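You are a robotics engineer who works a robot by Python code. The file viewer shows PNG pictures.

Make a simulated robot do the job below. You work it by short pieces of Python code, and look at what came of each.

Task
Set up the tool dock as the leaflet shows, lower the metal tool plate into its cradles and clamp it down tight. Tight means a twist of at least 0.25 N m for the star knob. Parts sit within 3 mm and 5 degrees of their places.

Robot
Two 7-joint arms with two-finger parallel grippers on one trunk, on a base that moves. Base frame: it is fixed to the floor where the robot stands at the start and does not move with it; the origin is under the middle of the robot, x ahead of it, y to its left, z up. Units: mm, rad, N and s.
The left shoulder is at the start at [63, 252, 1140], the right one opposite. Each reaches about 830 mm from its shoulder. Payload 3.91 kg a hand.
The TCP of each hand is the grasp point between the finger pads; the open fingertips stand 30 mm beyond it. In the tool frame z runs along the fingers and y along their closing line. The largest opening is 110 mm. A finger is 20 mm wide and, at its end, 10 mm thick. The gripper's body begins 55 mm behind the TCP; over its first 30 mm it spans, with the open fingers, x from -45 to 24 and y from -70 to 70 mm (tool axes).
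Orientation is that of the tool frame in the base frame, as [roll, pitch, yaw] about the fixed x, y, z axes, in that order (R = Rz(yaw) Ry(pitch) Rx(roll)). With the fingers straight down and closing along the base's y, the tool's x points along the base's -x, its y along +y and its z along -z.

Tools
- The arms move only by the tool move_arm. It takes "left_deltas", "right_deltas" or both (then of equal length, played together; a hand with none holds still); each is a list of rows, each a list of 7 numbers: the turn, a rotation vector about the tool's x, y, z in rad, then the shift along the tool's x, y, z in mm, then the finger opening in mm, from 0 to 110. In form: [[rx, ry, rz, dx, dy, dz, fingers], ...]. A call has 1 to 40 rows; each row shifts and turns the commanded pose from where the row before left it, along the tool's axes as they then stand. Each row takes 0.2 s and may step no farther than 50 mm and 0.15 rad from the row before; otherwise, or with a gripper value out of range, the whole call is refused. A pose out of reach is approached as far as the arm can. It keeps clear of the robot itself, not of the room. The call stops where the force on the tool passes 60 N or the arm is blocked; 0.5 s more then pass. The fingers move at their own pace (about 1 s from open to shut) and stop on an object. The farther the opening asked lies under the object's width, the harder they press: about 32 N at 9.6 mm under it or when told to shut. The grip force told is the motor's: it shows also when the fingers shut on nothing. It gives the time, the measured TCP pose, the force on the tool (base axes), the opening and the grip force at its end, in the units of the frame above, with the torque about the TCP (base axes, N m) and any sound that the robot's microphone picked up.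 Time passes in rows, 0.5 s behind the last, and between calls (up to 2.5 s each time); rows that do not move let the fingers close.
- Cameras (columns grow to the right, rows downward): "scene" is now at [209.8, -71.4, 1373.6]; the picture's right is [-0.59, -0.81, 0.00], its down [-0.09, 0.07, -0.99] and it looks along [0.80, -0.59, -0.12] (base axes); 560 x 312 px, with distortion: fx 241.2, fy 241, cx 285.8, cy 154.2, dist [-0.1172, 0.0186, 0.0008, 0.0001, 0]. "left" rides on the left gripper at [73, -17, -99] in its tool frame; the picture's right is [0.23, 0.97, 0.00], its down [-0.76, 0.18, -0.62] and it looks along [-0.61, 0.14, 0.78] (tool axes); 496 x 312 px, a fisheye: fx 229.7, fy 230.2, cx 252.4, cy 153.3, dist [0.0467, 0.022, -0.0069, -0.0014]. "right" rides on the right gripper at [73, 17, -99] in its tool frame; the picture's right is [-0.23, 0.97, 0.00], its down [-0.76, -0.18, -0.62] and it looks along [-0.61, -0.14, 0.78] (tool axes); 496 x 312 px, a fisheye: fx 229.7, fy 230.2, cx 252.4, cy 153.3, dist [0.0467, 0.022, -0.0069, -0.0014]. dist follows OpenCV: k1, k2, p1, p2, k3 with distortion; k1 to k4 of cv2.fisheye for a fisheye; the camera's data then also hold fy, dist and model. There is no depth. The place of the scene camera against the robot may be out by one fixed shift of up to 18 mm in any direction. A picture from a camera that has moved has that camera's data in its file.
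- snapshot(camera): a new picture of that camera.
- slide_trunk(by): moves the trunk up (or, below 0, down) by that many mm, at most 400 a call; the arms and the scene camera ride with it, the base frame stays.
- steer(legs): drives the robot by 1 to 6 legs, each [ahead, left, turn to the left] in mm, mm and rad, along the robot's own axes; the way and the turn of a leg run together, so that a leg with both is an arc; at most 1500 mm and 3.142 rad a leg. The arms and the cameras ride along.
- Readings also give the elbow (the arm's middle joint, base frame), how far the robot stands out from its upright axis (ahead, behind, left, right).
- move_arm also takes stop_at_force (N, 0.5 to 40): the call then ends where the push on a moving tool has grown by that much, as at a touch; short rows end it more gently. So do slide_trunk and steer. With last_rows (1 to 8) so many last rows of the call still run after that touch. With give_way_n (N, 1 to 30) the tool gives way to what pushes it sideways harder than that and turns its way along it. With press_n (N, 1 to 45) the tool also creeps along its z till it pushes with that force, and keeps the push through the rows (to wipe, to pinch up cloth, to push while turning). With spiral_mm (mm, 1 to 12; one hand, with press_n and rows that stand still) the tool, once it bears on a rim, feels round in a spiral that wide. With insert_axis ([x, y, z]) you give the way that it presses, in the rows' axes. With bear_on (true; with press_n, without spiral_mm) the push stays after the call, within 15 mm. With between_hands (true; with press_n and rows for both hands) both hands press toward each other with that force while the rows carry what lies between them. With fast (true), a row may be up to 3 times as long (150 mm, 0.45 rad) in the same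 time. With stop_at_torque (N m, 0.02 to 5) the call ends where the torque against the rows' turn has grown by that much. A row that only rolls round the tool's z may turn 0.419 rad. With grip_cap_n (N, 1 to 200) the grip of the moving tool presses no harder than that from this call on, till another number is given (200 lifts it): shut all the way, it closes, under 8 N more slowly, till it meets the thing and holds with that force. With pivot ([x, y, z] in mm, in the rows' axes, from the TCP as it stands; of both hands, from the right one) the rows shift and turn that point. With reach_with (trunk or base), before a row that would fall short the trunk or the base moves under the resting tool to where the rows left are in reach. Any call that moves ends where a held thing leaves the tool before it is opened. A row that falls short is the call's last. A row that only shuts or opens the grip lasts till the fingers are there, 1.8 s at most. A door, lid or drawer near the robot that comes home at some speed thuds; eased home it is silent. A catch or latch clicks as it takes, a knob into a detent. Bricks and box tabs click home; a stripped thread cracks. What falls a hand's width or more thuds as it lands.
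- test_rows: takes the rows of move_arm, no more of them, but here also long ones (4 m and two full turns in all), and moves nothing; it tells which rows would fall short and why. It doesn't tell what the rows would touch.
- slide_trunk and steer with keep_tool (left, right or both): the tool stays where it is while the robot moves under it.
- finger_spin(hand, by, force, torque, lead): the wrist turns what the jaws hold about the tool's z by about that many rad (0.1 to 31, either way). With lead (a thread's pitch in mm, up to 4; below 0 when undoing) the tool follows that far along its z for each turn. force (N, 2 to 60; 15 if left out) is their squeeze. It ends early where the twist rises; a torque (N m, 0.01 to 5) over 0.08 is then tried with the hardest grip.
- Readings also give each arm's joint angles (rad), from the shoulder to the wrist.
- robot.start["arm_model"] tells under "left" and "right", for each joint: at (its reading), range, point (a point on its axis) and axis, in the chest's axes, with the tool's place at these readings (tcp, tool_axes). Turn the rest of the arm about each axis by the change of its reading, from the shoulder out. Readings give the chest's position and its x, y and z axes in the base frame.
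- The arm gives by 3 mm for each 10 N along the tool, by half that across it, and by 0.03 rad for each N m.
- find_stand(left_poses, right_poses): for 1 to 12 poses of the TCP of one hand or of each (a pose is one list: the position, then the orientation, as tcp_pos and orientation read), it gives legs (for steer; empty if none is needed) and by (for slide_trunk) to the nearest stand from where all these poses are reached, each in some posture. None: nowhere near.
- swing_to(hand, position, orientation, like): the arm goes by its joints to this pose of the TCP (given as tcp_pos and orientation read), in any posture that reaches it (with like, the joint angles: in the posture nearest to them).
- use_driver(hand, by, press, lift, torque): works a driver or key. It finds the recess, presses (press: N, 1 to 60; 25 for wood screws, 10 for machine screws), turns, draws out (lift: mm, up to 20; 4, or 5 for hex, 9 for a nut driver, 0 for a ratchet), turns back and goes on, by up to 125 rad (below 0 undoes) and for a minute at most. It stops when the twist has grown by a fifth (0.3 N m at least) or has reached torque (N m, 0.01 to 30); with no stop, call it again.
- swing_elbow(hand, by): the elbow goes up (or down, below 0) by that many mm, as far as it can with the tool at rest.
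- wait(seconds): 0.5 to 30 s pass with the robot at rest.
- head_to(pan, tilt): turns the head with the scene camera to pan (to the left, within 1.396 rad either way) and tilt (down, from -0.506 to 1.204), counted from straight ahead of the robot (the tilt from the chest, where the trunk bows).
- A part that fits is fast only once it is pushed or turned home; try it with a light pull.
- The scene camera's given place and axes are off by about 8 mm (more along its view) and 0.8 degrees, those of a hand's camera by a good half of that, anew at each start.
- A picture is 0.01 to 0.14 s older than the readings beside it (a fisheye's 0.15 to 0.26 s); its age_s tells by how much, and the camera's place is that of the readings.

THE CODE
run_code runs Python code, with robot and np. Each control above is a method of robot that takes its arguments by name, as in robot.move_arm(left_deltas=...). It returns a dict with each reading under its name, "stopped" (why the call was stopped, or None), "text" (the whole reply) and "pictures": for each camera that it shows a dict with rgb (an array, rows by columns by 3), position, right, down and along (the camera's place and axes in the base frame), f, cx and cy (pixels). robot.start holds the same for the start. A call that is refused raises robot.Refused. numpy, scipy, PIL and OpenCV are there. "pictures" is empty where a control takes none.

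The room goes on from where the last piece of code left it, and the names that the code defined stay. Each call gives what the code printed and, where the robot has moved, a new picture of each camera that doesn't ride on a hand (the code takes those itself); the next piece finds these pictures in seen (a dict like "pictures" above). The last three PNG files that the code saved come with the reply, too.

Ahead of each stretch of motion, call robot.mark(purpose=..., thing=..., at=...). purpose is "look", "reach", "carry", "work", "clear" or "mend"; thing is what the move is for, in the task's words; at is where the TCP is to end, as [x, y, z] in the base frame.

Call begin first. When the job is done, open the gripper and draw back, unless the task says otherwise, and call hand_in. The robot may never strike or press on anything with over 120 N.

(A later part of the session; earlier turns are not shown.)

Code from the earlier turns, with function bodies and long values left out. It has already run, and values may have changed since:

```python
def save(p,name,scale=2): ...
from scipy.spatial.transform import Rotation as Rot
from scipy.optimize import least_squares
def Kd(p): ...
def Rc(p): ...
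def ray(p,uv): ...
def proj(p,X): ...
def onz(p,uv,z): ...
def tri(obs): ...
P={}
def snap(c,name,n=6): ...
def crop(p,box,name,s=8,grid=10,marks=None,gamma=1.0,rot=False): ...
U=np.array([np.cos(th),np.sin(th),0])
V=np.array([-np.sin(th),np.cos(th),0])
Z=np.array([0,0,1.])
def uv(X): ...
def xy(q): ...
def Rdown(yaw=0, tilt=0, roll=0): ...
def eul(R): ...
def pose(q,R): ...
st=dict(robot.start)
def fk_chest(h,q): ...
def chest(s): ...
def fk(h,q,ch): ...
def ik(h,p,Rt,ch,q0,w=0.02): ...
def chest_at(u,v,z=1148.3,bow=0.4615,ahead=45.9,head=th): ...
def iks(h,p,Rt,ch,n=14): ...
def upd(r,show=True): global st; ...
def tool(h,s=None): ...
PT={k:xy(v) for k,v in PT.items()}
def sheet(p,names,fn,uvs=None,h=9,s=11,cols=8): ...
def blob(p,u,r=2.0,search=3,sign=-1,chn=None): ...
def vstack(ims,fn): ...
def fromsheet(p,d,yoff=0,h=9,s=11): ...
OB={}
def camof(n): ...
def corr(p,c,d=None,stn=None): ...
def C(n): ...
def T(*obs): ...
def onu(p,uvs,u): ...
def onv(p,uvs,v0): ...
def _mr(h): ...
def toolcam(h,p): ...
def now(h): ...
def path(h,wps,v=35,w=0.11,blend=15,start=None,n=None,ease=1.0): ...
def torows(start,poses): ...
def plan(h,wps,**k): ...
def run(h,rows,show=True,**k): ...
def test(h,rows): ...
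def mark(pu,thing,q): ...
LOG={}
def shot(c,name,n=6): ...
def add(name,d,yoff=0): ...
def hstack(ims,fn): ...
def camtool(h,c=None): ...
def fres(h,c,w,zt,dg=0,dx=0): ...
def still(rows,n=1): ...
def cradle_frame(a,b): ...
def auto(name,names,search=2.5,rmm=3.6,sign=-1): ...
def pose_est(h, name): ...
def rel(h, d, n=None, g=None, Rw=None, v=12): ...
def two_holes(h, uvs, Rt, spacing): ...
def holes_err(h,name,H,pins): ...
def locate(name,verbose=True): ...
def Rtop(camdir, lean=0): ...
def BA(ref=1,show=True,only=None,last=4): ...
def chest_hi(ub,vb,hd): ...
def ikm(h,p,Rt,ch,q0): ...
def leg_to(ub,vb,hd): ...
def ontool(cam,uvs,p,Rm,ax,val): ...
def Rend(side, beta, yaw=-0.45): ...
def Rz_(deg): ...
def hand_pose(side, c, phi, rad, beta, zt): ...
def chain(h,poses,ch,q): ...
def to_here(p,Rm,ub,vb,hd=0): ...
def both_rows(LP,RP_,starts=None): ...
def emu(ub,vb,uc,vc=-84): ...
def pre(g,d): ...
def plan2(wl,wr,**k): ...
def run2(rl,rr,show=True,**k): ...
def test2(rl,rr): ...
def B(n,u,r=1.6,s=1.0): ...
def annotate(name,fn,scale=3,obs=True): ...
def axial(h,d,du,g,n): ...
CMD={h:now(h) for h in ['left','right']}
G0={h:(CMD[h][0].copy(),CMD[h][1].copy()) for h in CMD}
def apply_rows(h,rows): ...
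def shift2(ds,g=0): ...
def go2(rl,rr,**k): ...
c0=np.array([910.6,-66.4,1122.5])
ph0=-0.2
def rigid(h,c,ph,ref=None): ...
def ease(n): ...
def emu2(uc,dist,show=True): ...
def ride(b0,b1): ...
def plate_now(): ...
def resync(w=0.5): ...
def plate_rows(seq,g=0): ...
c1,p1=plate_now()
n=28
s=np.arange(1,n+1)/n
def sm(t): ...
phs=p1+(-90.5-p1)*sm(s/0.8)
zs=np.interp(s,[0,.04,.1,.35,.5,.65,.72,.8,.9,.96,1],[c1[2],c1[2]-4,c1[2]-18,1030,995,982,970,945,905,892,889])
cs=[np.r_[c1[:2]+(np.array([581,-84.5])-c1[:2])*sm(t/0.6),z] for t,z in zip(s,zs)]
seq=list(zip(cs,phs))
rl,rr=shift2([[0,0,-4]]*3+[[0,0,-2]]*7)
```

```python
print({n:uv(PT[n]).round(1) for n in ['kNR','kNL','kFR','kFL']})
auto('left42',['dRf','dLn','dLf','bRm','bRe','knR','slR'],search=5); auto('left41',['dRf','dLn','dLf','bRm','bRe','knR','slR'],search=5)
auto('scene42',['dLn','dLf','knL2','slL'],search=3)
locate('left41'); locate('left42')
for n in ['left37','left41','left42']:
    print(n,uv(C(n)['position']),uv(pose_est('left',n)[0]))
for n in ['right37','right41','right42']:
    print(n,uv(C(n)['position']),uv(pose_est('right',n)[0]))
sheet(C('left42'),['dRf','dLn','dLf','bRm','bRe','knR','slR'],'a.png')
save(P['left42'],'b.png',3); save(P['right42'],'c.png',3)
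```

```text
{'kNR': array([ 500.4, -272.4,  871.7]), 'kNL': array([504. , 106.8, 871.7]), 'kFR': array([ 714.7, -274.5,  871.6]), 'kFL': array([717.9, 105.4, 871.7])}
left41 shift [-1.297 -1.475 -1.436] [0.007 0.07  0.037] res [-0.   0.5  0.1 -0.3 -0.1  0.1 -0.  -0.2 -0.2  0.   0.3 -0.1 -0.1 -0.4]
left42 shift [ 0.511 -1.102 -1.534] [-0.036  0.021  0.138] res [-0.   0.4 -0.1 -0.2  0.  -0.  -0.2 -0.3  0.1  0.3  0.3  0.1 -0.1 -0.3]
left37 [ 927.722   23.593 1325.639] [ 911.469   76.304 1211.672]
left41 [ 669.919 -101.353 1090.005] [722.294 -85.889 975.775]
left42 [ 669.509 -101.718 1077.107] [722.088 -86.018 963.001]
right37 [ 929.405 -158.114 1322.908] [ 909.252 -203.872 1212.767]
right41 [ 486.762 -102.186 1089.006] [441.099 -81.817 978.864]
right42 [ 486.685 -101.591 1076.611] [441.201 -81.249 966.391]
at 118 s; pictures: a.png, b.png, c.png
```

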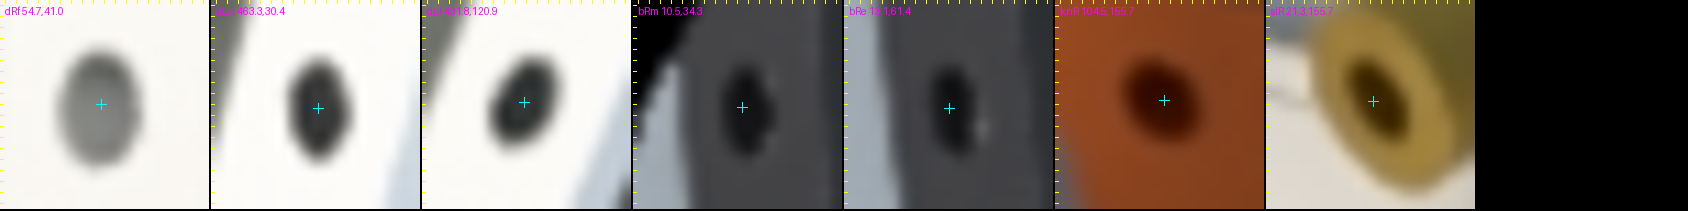

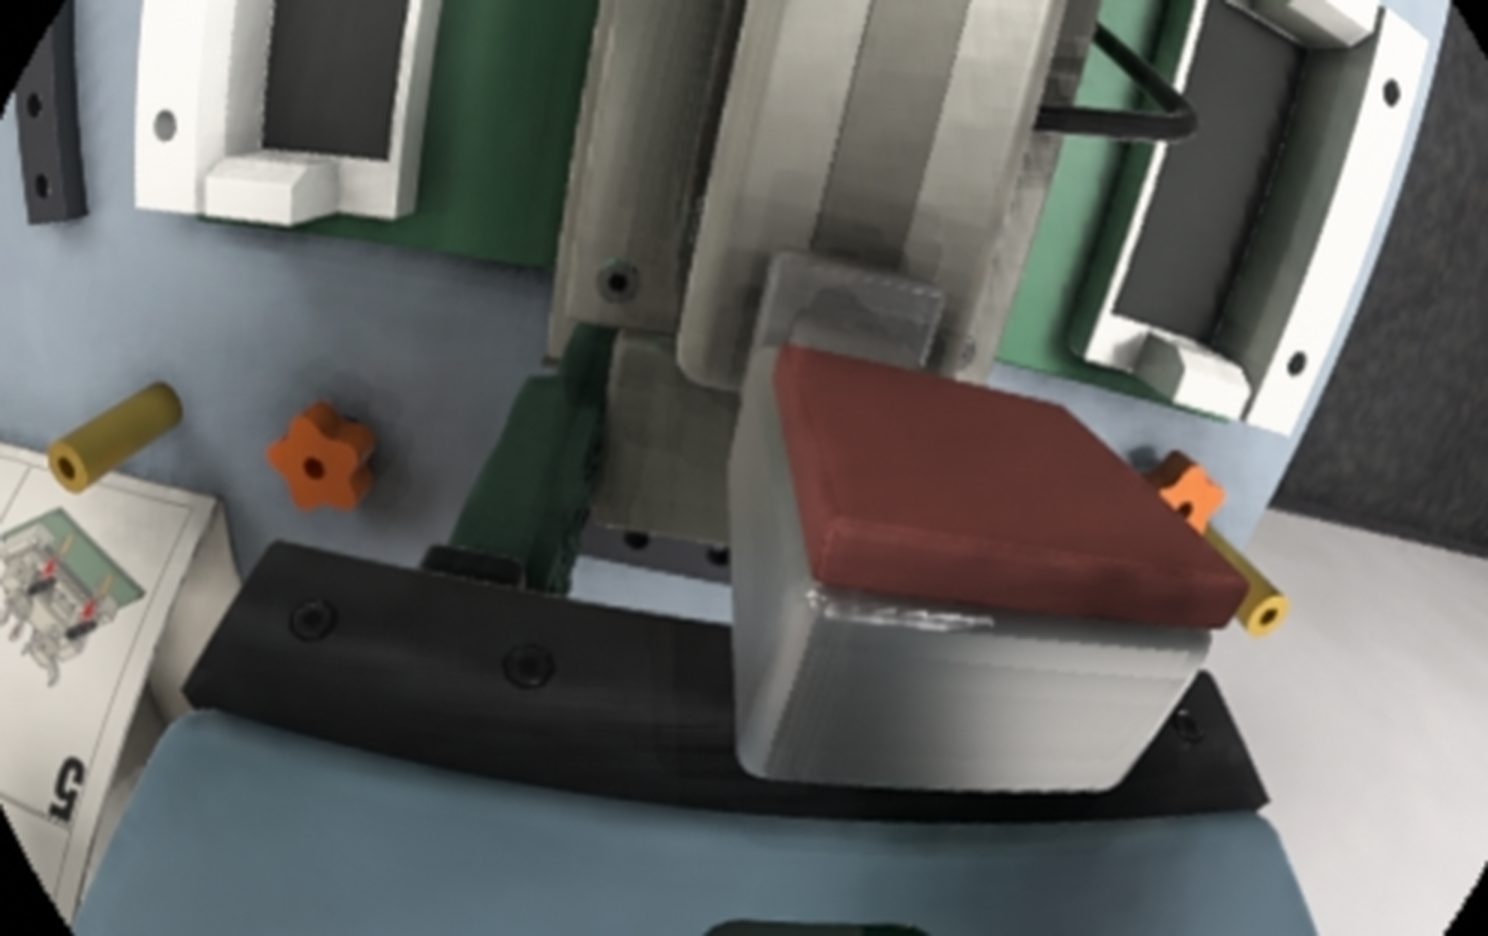

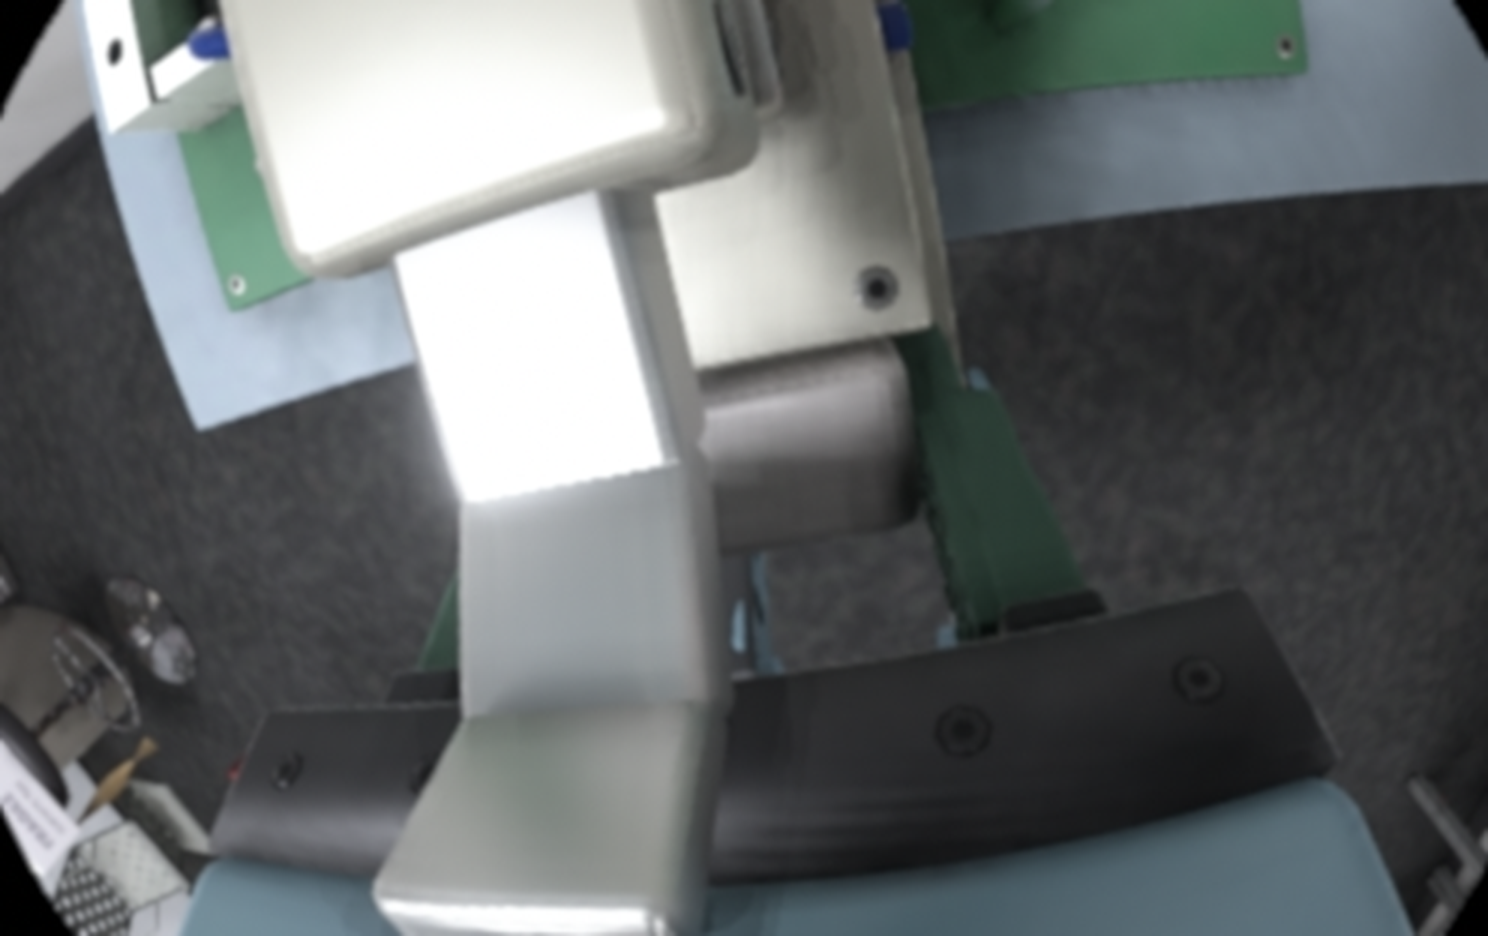

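```python
def shiftLR(dl,dr,n,g=0,hold=0):
    out=[]
    for h,d in [('left',dl),('right',dr)]:
        out.append(still([[0,0,0]+[float(a) for a in CMD[h][1].T@xy(d)/n]+[g] for i in range(n)],hold))
    return out
rl,rr=shiftLR([0,0,-3],[0,0,-4.5],2,hold=2)
r=go2(rl,rr); print(uv(st['left_mean force']),uv(st['right_mean force']))
```

```text
t 119.2 stopped: None
  >> left joints allow a turn about the tool's z of: [0.524, -5.411]
  >> right joints allow a turn about the tool's z of: [1.047, -4.014]
  left uvz [722.8 -84.7 965. ] F [ 2.3  0.9 -4.8] T [-0.96 -0.11  0.2 ] gap 54.0 grip 32.0 q [ 1.6  -0.13 -1.7   0.61 -1.42  1.56 -2.42]
  right uvz [440.1 -83.4 965.3] F [0.2 2.5 0. ] T [-0.3  -0.28  0.16] gap 59.5 grip 31.7 q [ 1.68  0.13 -1.89  2.26 -2.06  1.52  2.21]
[ 2.958 -0.579 -5.76 ] [ 0.17   1.906 -0.37 ]
at 119 s; pictures: scene
```

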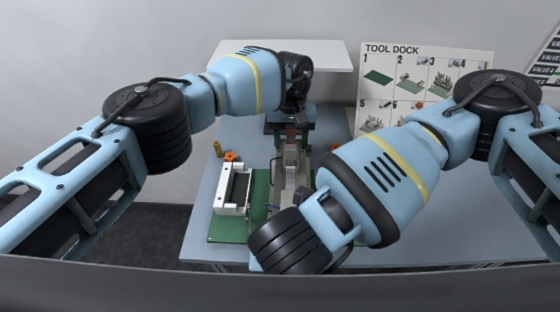

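```python
shot('left','left43'); shot('right','right43'); shot('scene','scene43')
auto('left43',['dRf','dLn','dLf','bRm','bRe','knR','slR'],search=5); locate('left43')
auto('left37',['dLn','dLf'],search=4); locate('left37')
for h,q in [('left',(206,94)),('right',(291.5,95.5))]: print(h,blob(P[h+'43'],q,2.5,6))
for h in ['left','right']:
    R0=pose_est(h,h+'37')[1]
    for k in ['38','39','40','41','42','43']:
        p,R1=pose_est(h,h+k); D=R1@R0.T; print(h,k,uv(p).round(1),'plate normal',np.degrees(uv(D@Z)[:2]).round(2), 'reading', np.degrees(uv(tool(h,LOG[h+k])[1]@tool(h,LOG[h+'37'])[1].T@Z)[:2]).round(2))
save(P['left43'],'a.png',2)
```

```text
left43 shift [ 0.541 -1.019 -1.582] [-0.06   0.031  0.081] res [ 0.   0.4 -0.1 -0.1 -0.  -0.  -0.3 -0.3 -0.1  0.2  0.3  0.  -0.1 -0.3]
left37 shift [ 0.318 -0.253 -0.27 ] [-0.013 -0.017  0.   ] res [-0.1  0.   0.  -0.1]
left [205.35  93.65]
right [291.55  96.05]
left 38 [ 912.5   77.7 1231.7] plate normal [-0.05 -0.21] reading [-0.   -0.06]
left 39 [ 715.7   17.5 1227.3] plate normal [ 0.06 -0.25] reading [ 0.06 -0.23]
left 40 [ 580.2   60.3 1227.3] plate normal [-0.03 -0.28] reading [ 0.06 -0.17]
left 41 [722.3 -85.9 975.8] plate normal [0.2  0.24] reading [0.12 0.05]
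left 42 [722.1 -86.  963. ] plate normal [0.09 0.15] reading [0.   0.06]
left 43 [722.1 -86.  963.1] plate normal [0.08 0.15] reading [0.   0.06]
right 38 [ 909.7 -203.9 1233.5] plate normal [0.23 0.04] reading [0.18 0.11]
right 39 [ 718.7 -261.8 1229.1] plate normal [0.3  0.08] reading [0.34 0.29]
right 40 [ 579.  -220.1 1229.6] plate normal [0.15 0.08] reading [0.4  0.29]
right 41 [441.1 -81.8 978.9] plate normal [-0.04 -0.09] reading [ 0.05 -0.23]
right 42 [441.2 -81.2 966.4] plate normal [-0.14 -0.09] reading [ 0.05 -0.23]
right 43 [441.3 -81.6 966.4] plate normal [-0.16 -0.12] reading [ 0.06 -0.23]
at 119 s; pictures: a.png
```

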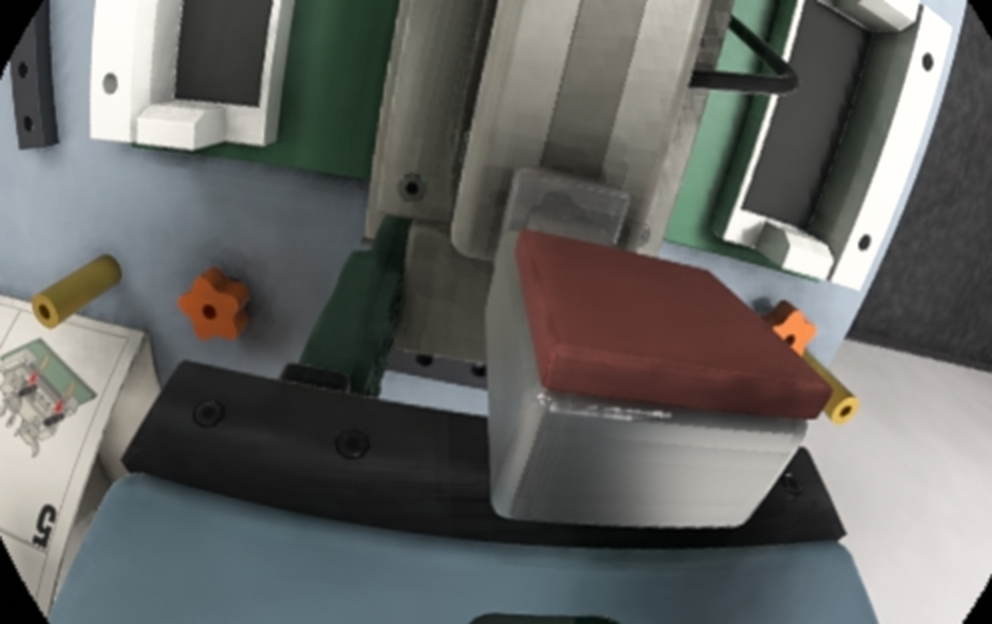

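```python
mark('clear','metal tool plate',[722,-86,1010])
r=run2([[0,0,0,0,0,0,82]],[[0,0,0,0,0,0,88]])
CMD={h:now(h) for h in CMD}
shot('left','left44'); shot('right','right44'); shot('scene','scene44')
auto('left44',['dRf','dLn','dLf','bRm','bRe','knR','slR'],search=5); locate('left44')
gb=onz(C('left44'),blob(P['left44'],(206,94),2.5,8),872.5+97.6); gr=onz(C('right44'),blob(P['right44'],(291.5,95.5),2.5,8),872.5+97.6)
print(uv(gb),uv(gr),np.linalg.norm(gb-gr))
def polar(h,c):
    p,Rm=CMD[h]; tip=uv(p+27*Rm[:,2]); d=tip[:2]-c[:2]; return np.hypot(*d),np.degrees(np.arctan2(d[1],d[0])),tip[2]-c[2],np.degrees(np.arccos(-Rm[2,2]))
cB=np.array([581.4,-82.6,872.5])
for h in CMD: print(h,uv(CMD[h][0]),polar(h,cB))
save(P['left44'],'a.png',2); save(P['right44'],'b.png',2)
```

```text
t 122.1 stopped: None
  >> left joints allow a turn about the tool's z of: [0.524, -5.411]
  >> right joints allow a turn about the tool's z of: [1.047, -4.189]
  left uvz [724.4 -84.7 965.1] F [-0.6  0.3  0.8] T [ 0.02 -0.01  0.  ] gap 81.9 grip 0.0 q [ 1.6  -0.14 -1.69  0.59 -1.42  1.56 -2.43]
  right uvz [440.6 -82.4 966.7] F [-0.   0.8 -0.2] T [-0.01 -0.02 -0.03] gap 87.6 grip 0.0 q [ 1.68  0.13 -1.89  2.25 -2.06  1.52  2.2 ]
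left44 shift [-1.205 -1.14  -0.941] [0.011 0.064 0.035] res [-0.   0.5  0.  -0.3 -0.   0.1 -0.1 -0.4 -0.   0.1  0.3  0.1 -0.1 -0.5]
[ 694.192 -113.679  970.1  ] [ 469.378 -109.983  970.1  ] 224.84415736584293
left [724.263 -85.342 964.697] (np.float64(137.22915608463572), np.float64(-1.1131094557746484), np.float64(65.79646152240207), np.float64(12.100360452621903))
right [441.877 -82.732 967.008] (np.float64(132.12433296765062), np.float64(-179.91294125761266), np.float64(68.54132562736675), np.float64(15.904422084057606))
at 122 s; pictures: scene, a.png, b.png
```

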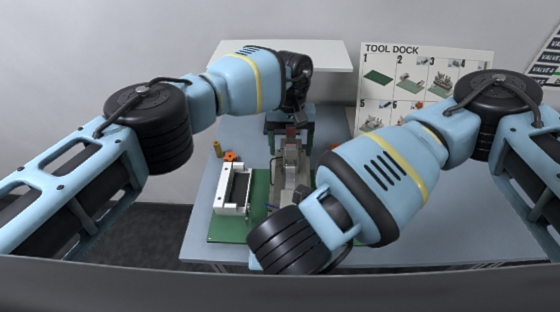

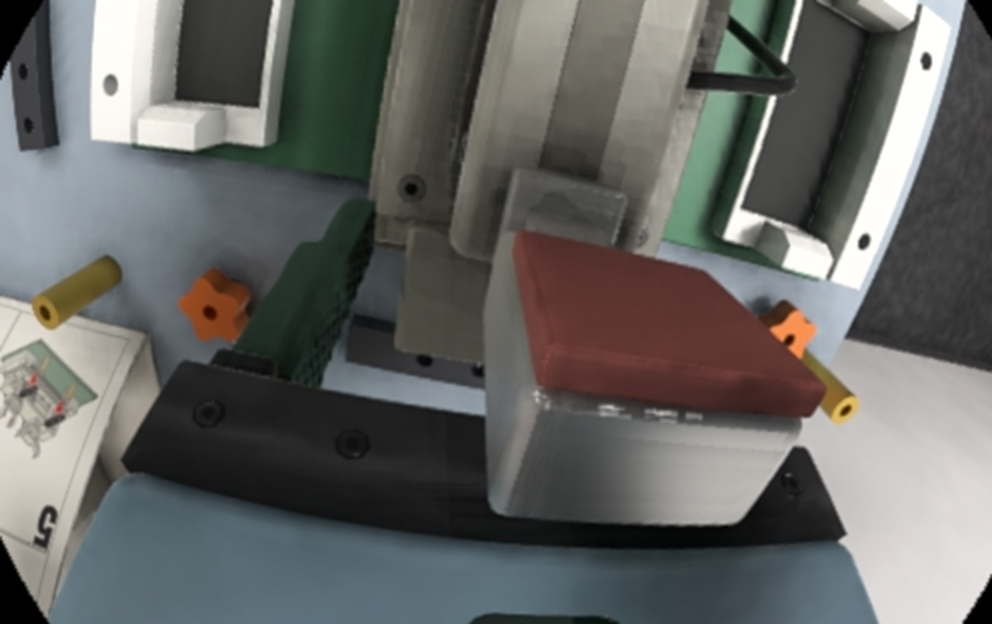

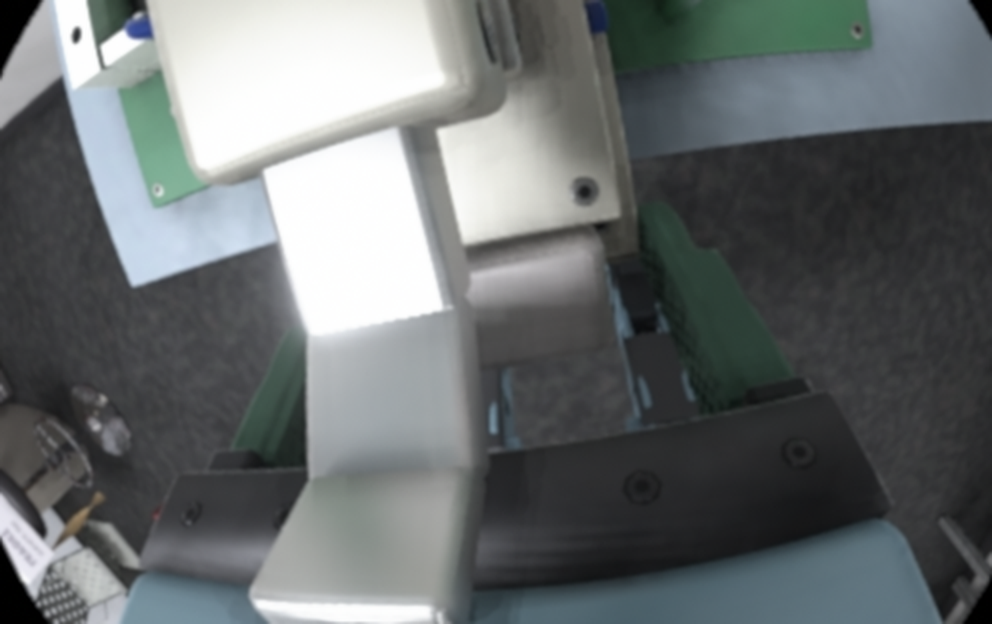

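```python
def boxpts(x,y,z,d=5):
    g=[np.linspace(a,b,max(2,int(np.ceil((b-a)/d))+1)) for a,b in (x,y,z)]
    G=np.stack(np.meshgrid(*g,indexing='ij'),-1).reshape(-1,3)
    m=np.zeros(len(G),bool)
    for i,(a,b) in enumerate((x,y,z)): m|=np.isclose(G[:,i],a)|np.isclose(G[:,i],b)
    return G[m]
def handpts(h,g):
    cy=-17 if h=='left' else 17
    parts={'finger':np.vstack([boxpts((-10,10),(s*g/2,s*(g/2+10)) if s>0 else (s*(g/2+10),s*g/2),(0,28),4) for s in(1,-1)]+[boxpts((-11,11),(g/2,g/2+16) if s>0 else (-g/2-16,-g/2),(-58,0),4) for s in(1,-1)]),
      'body':boxpts((-45,24),(-70,70),(-110,-55)),'cam':boxpts((64,100),(cy-16,cy+16),(-135,-92)),'wrist':boxpts((-50,50),(-50,50),(-240,-140),10)}
    return parts
PB={'base':((-149,149),(-50,50),(0,39)),'bridge':((-119,119),(-35,35),(39,97.5)),'pblk':((119,155),(-27,28),(61,96)),'hblk':((-149,-119),(-30,30),(55,101.5)),
    'pbody':((33,118),(-22,22),(97,140)),'pf1':((100,115),(-11,11),(140,183.5)),'pf2':((38,53),(-11,11),(140,183.5)),'hbody':((-92,-41),(-20,20),(97,160)),'horn':((-128,-6),(-8,8),(140,183.5)),'hose':((-75,80),(20,62),(45,135))}
def boxdist(Q,b):
    lo=np.array([a[0] for a in b]);hi=np.array([a[1] for a in b]); d=np.maximum(lo-Q,Q-hi)
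    return np.where((d>0).any(1),np.linalg.norm(np.maximum(d,0),axis=1),d.max(1)).min()
ROOM={'shelf':((832,995),(-240,120),(1112,1123)),'stR':((518,560),(-177,-165),(860,956)),'stL':((519,562),(-1,11),(860,956)),'crL':((572,703),(20,95),(860,913)),'crR':((570,700),(-262,-188),(860,913)),'table':((462,1025),(-900,165),(800,860)),'board':((501,718),(-275,107),(860,872))}
def clear(h,poses,plate=None,room=ROOM,top=4,skip=()):
    out={}
    for i,(p,Rm,g) in enumerate(poses):
        for pn,pts in handpts(h,g).items():
            W=p+pts@Rm.T; Wu=np.c_[W@U,W@V,W[:,2]]
            items=[(k,Wu,b) for k,b in room.items()]
            if plate is not None:
                c,a=plate; a=np.radians(a); D=Wu-c; L=np.c_[D[:,0]*np.cos(a)+D[:,1]*np.sin(a),-D[:,0]*np.sin(a)+D[:,1]*np.cos(a),D[:,2]]
                items+=[(k,L,b) for k,b in PB.items()]
            for k,Q,b in items:
                if (pn,k) in skip: continue
                d=boxdist(Q,b)
                if (pn,k) not in out or d<out[(pn,k)][0]: out[(pn,k)]=(round(float(d),1),i)
    print(h,sorted([(v,k) for k,v in out.items()])[:top])
cB=np.array([582.0,-82.8,874.0]); yB=-0.75
n=36; t=np.arange(1,n+1)
PH=-90+yB+180*sm((t-4.3)/(n-1.3-4.3))
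def prof(v): return np.interp(t,[0,1,2,3,4,5,6,8,11,26,29,31,33,35,36],v)
prL=dict(rad=prof([137,138,140,143,146,149,152,157,159,159,158,156,151,146,145]),beta=prof([12,12,12,12,12,11,9.5,6,4,4,7,11,14.5,16,16]),zt=prof([64.5,70,82,96,109,118,124,129,130,130,129,126,120,112,110]))
prR=dict(rad=prof([132,133.5,137,141,145,149,153,157,159,159,158,156,152,149,148]),beta=prof([16,16,16,16,15.5,14,12,7,4,4,6,9,11,12,12]),zt=prof([67,72,84,98,111,120,125,129,130,130,129,126,120,111,108]))
LP=[hand_pose(1,cB,PH[i],prL['rad'][i],prL['beta'][i],prL['zt'][i])+(float(np.interp(i,[0,20],[82,90])),) for i in range(n)]
RP=[hand_pose(-1,cB,PH[i],prR['rad'][i],prR['beta'][i],prR['zt'][i])+(float(np.interp(i,[0,20],[88,84])),) for i in range(n)]
clear('left',LP,(cB,yB),top=7); clear('right',RP,(cB,yB),top=7)
rl=torows(CMD['left'],LP); rr=torows(CMD['right'],RP)
for r_ in (rl,rr): print(np.linalg.norm(np.array(r_)[:,3:6],axis=1).round(0),np.linalg.norm(np.array(r_)[:,:3],axis=1).max(),np.array(r_[0]))
try: test2(rl,rr)
except Exception as e: print(e)
```

```text
left [((10.8, 0), ('finger', 'bridge')), ((13.0, 0), ('finger', 'pblk')), ((16.2, 0), ('cam', 'pf1')), ((16.2, 35), ('finger', 'hblk')), ((16.6, 0), ('body', 'pf1')), ((20.4, 0), ('body', 'pbody')), ((20.4, 35), ('body', 'horn'))]
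right [((5.0, 0), ('body', 'horn')), ((10.1, 0), ('finger', 'bridge')), ((13.8, 2), ('finger', 'hblk')), ((16.8, 35), ('finger', 'pblk')), ((20.5, 0), ('cam', 'horn')), ((21.4, 35), ('wrist', 'shelf')), ((23.6, 30), ('body', 'shelf'))]
[ 6. 12. 14. 13. 10.  7.  4.  6.  7.  9. 12. 15. 18. 21. 24. 27. 29. 30. 31. 32. 31. 30. 29. 27. 24. 21. 18. 15. 12. 10.  7.  6.  5.  5.  5.  2.] 0.19618408267804835 [ 0.    -0.002  0.002 -0.104  0.68  -5.865 82.   ]
[ 5. 12. 15. 14. 10.  6.  4.  5.  7. 10. 12. 15. 18. 21. 24. 27. 29. 30. 31. 32. 31. 30. 29. 27. 24. 21. 18. 15. 12. 10.  7.  6.  5.  5.  5.  3.] 0.19618408267804838 [-0.001  0.002  0.003  0.562 -1.77  -4.983 88.   ]
36 rows: every row is in reach
at 122 s; pictures: scene
```

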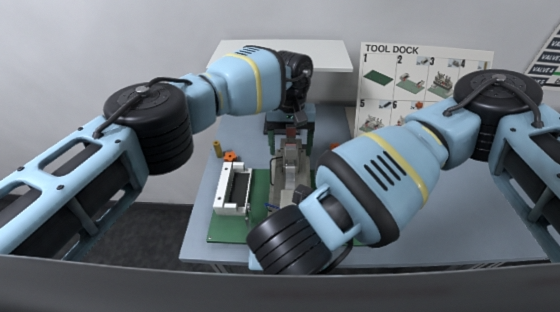

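```python
def trap(t,a=0.2):
    t=np.clip(t,0,1); v=1/(1-a)
    return np.where(t<a,v*t*t/(2*a),np.where(t>1-a,1-v*(1-t)**2/(2*a),v*(t-a/2)))
PH=-90+yB+180*trap((t-4.6)/(n-0.6-4.6),0.22)
LP=[hand_pose(1,cB,PH[i],prL['rad'][i],prL['beta'][i],prL['zt'][i])+(float(np.interp(i,[0,20],[82,90])),) for i in range(n)]
RP=[hand_pose(-1,cB,PH[i],prR['rad'][i],prR['beta'][i],prR['zt'][i])+(float(np.interp(i,[0,20],[88,84])),) for i in range(n)]
clear('left',LP[1:],(cB,yB),top=5); clear('right',RP[1:],(cB,yB),top=5)
rl=torows(CMD['left'],LP); rr=torows(CMD['right'],RP)
mx=max(np.linalg.norm(np.array(r_)[:,:3],axis=1).max() for r_ in (rl,rr)); print(mx)
if mx<0.149 and test2(rl,rr):
    mark('reach','metal tool plate',uv(hand_pose(1,cB,90+yB,132,16,64)[0]))
    r=go2(still(rl),still(rr))
    shot('left','left45'); shot('right','right45'); shot('scene','scene45')
    save(P['left45'],'a.png',3); save(P['right45'],'b.png',3); save(P['scene45'],'c.png',3)
```

```text
left [((12.6, 0), ('finger', 'bridge')), ((13.2, 0), ('finger', 'pblk')), ((16.2, 34), ('finger', 'hblk')), ((18.6, 0), ('body', 'pf1')), ((20.4, 34), ('body', 'horn'))]
right [((8.5, 0), ('body', 'horn')), ((12.0, 0), ('finger', 'bridge')), ((13.8, 1), ('finger', 'hblk')), ((16.8, 34), ('finger', 'pblk')), ((19.4, 29), ('body', 'shelf'))]
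0.13192685450662886
36 rows: every row is in reach
t 130.6 stopped: None
  >> left joints allow a turn about the tool's z of: [5.411, -1.047]
  >> right joints allow a turn about the tool's z of: [5.411, -0.524]
  left uvz [ 429.2  -79.  1005.6] F [-0.5 -0.7  0.4] T [ 0.03 -0.04 -0.01] gap 90.2 grip 0.0 q [ 1.7   0.13 -1.77  2.31 -1.97  1.61  2.19]
  right uvz [ 736.5  -86.1 1004.7] F [-0.3 -0.3  0.3] T [ 0.01 -0.01 -0.02] gap 84.9 grip 0.1 q [ 1.66 -0.13 -1.67  0.56 -1.4   1.62 -2.43]
at 131 s; pictures: scene, a.png, b.png, c.png
```

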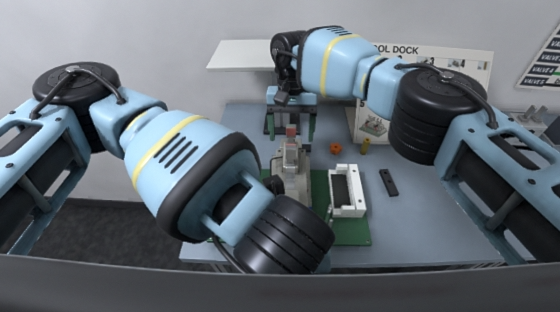

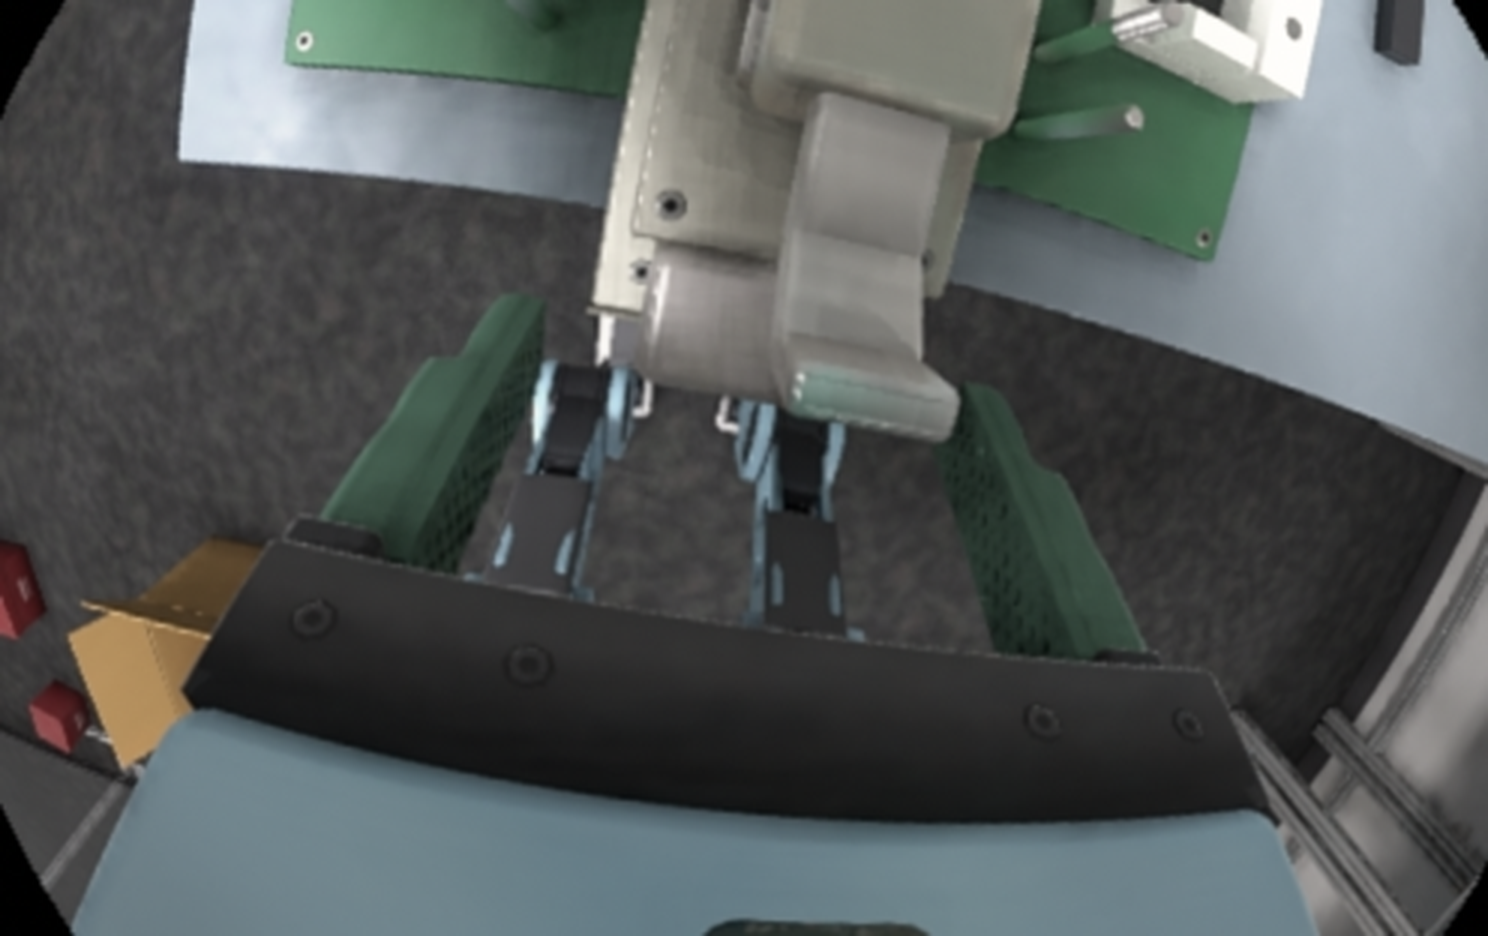

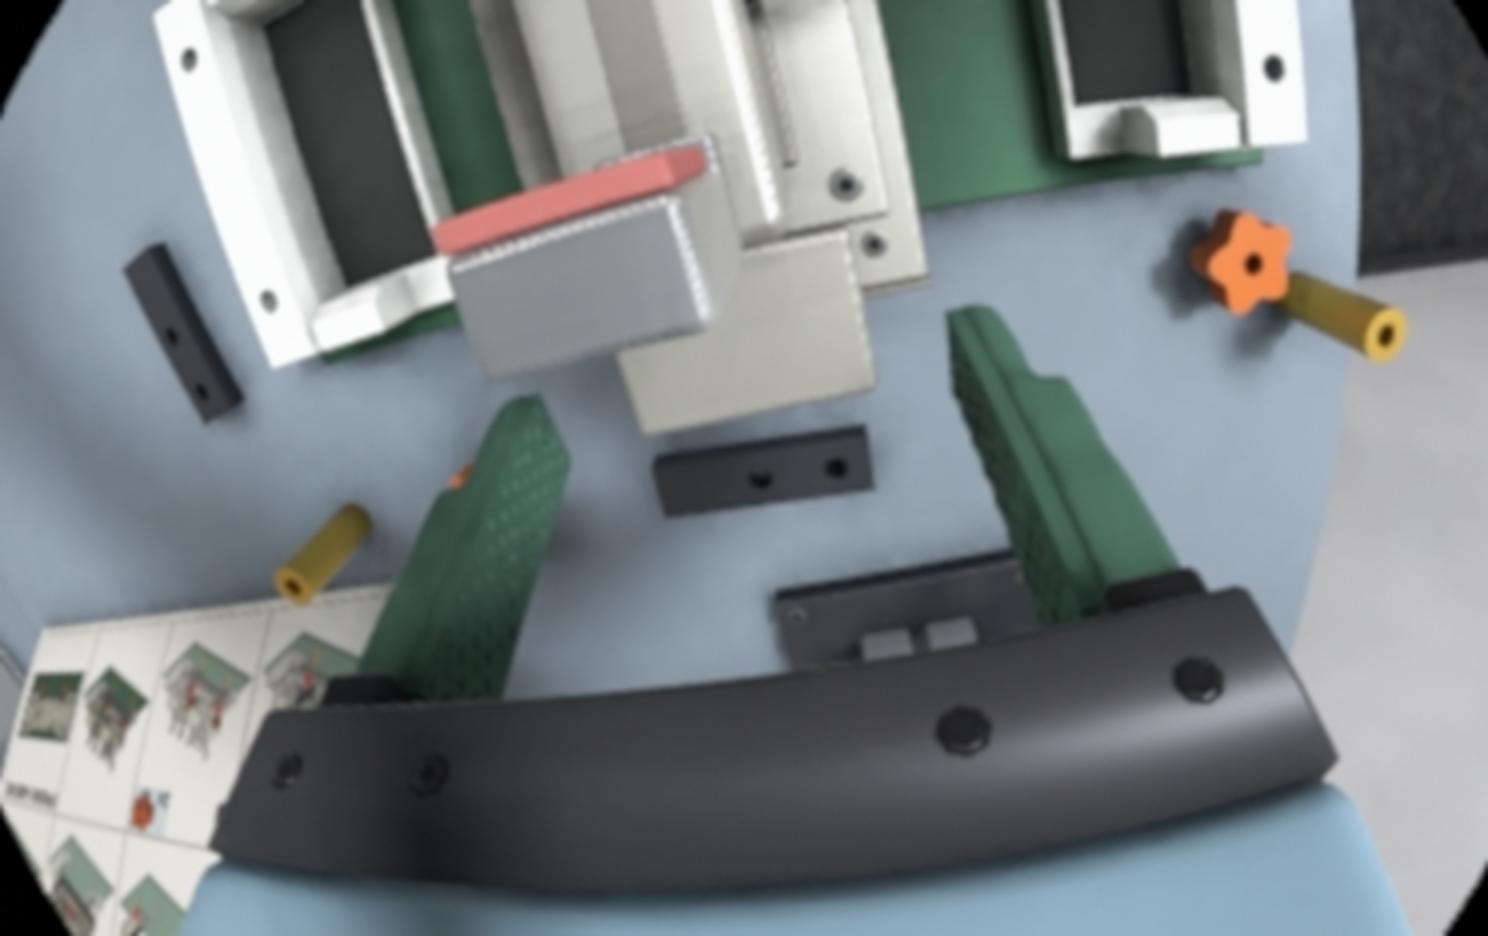

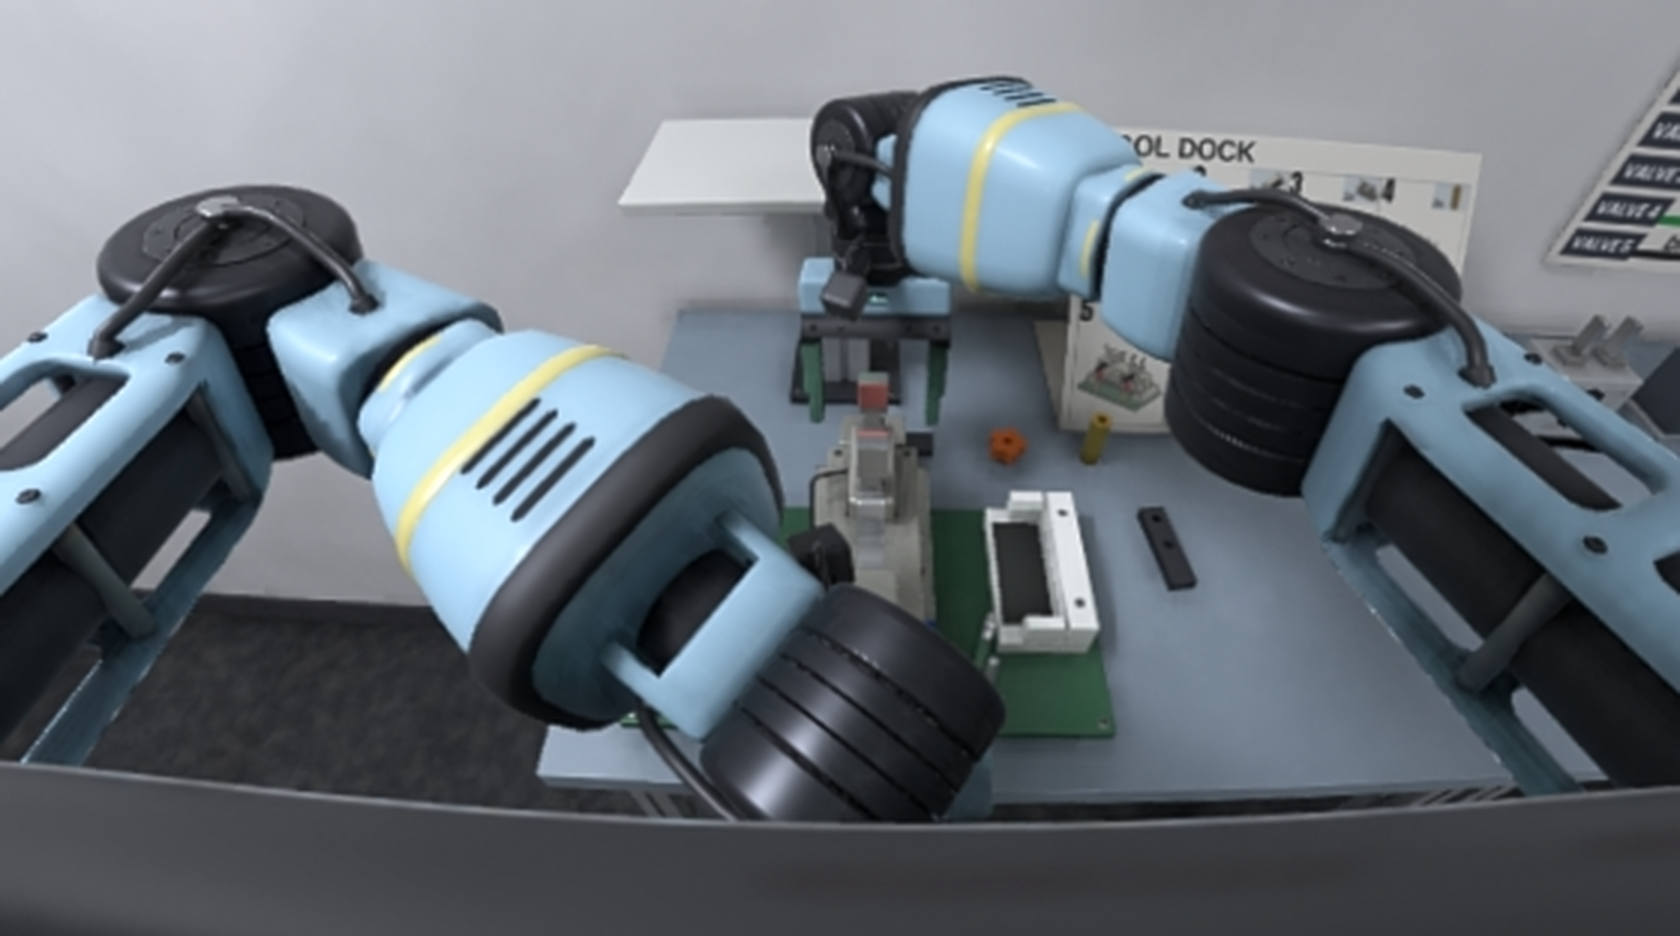

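```python
auto('right45',['dRn','dRf','dLf','knL2','slL','bLm','bLe','slR','bRm','bRe'],search=4); locate('right45')
OB['left45']={'dRn':blob(P['left45'],(431,9),2.5,2),'poR':blob(P['left45'],(377.5,39),2.2,1.5,sign=1)}; locate('left45')
def pm(x,y,z,pose):
    c,a=pose; return xy(c)+Rz_(a)@xy([x,y,z])
obsP=[('left45',(-111.4,28.4,97.6),(223.2,67.8),2.5),('left45',(-134.4,36.5,39.3),(213.2,90.2),1.5),('right45',(111.4,28.4,97.6),(281.3,60.8),2.2),('right45',(134.4,36.5,39.3),(290.8,80.8),1.6),('left44',(111.4,-28.4,97.6),(205.5,93.8),2.5),('right44',(-111.4,-28.4,97.6),(291.5,95.8),2.5)]
obsP=[(n,q,blob(P[n],u,r_,1.5)) for n,q,u,r_ in obsP]
def fitplate(obs,x0,zfix=None):
    def f(x): return np.r_[np.concatenate([proj(C(n),pm(*q,(x[:3],x[3])))-u for n,q,u in obs]),0 if zfix is None else (x[2]-zfix)*2]
    s=least_squares(f,x0); print('plate',s.x.round(2),'res',s.fun.round(1)); return s.x[:3],s.x[3]
poseB=fitplate(obsP,[582,-83,873,-0.7])
def inplate(X,pose): return uv(Rz_(-pose[1])@(X-xy(pose[0])))
for h in ['left','right']:
    p,Rm=pose_est(h,h+'45'); print(h,'tip in plate frame',inplate(p+27*Rm[:,2],poseB),'z',uv(Rz_(-poseB[1])@Rm[:,2]),'y',uv(Rz_(-poseB[1])@Rm[:,1]))
    for n,q,u in obsP:
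        if n==h+'45': print('   ',q,inplate(onz(C(n),u,poseB[0][2]+q[2]),poseB))
print([inplate(onz(C('right45'),np.array(q)/3-.5,poseB[0][2]+95.5),poseB).round(1) for q in [(848,232),(873,385),(645,435),(617,352)]])
```

```text
right45 shift [-0.544 -0.844 -1.42 ] [-0.026  0.08   0.066] res [-0.3  0.1  0.1  0.2 -0.  -0.   0.   0.  -0.2  0.1  0.  -0.7  0.4  0.2 -0.4  0.1  0.1 -0.1  0.3 -0. ]
left45 shift [ 1.471 -1.849  0.856] [-0.026 -0.009 -0.002] res [-0.1  0.1  0.2 -0.1]
plate [581.99 -83.97 875.24  -0.8 ] res [-1.7 -1.6 -1.2 -1.1  1.  -1.2  0.7 -0.5 -1.  -1.4  2.1 -1.2  0. ]
left tip in plate frame [-143.79     2.935  104.358] z [ 0.28   0.003 -0.96 ] y [-0.    -1.    -0.003]
    (-111.4, 28.4, 97.6) [-112.204   27.146   97.6  ]
    (-134.4, 36.5, 39.3) [-135.209   35.235   39.3  ]
right tip in plate frame [147.451  -0.746 101.756] z [-0.213 -0.001 -0.977] y [ 0.004  1.    -0.002]
    (111.4, 28.4, 97.6) [111.953  27.718  97.6  ]
    (134.4, 36.5, 39.3) [134.718  35.811  39.3  ]
[array([121.4,  26.3,  95.5]), array([154.7,  25.6,  95.5]), array([156. , -26.5,  95.5]), array([135.7, -26.8,  95.5])]
at 131 s; pictures: none, as the robot has not moved
```

```python
poseB=(np.array([582.0,-84.0,874.2]),-0.8)
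tg={'left':pm(-133.8,0.2,65,poseB),'right':pm(137.8,-0.3,63,poseB)}
rows={}
for h in tg:
    p,Rm=pose_est(h,h+'45'); d=Rm.T@(tg[h]-(p+27*Rm[:,2])); print(h,d)
    lat=np.array([.5,.35,.15,0,0,0]); rows[h]=[[0,0,0,float(d[0]*l),float(d[1]*l),float(d[2]/6),85 if h=='left' else 80] for l in lat]
r=go2(rows['left'],rows['right'],stop_at_force=4)
if not r['stopped']:
    r=run2([[0,0,0,0,0,0,0]],[[0,0,0,0,0,0,0]])
    shot('scene','scene46'); shot('left','left46'); shot('right','right46')
    save(P['left46'],'a.png'); save(P['right46'],'b.png')
```

```text
left [-1.7    2.895 41.574]
right [ 0.959  0.465 40.935]
t 132.6 stopped: None
  >> left joints allow a turn about the tool's z of: [4.014, -1.047]
  >> right joints allow a turn about the tool's z of: [5.411, -0.524]
  left uvz [439.3 -81.4 964.9] F [ 0.2  0.1 -0.3] T [ 0.02  0.03 -0.03] gap 85.0 grip 0.0 q [ 1.65  0.12 -1.87  2.25 -2.08  1.55  2.17]
  right uvz [727.3 -85.6 963.4] F [-0.5  0.3 -0.1] T [-0.01 -0.03 -0.01] gap 79.7 grip 0.0 q [ 1.61 -0.1  -1.69  0.63 -1.43  1.56 -2.39]
t 133.7 stopped: None
  >> left joints allow a turn about the tool's z of: [4.014, -1.047]
  >> right joints allow a turn about the tool's z of: [5.411, -0.524]
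  left uvz [439.  -81.8 965. ] F [-0.6 -0.7  0.2] T [-0.06 -0.06 -0.03] gap 59.9 grip 31.8 q [ 1.65  0.12 -1.87  2.25 -2.08  1.55  2.17]
  right uvz [727.1 -85.4 963.6] F [ 0.6 -0.1  0.5] T [ 0.   -0.01  0.06] gap 53.9 grip 31.8 q [ 1.61 -0.1  -1.68  0.63 -1.43  1.56 -2.39]
at 134 s; pictures: scene, a.png, b.png
```

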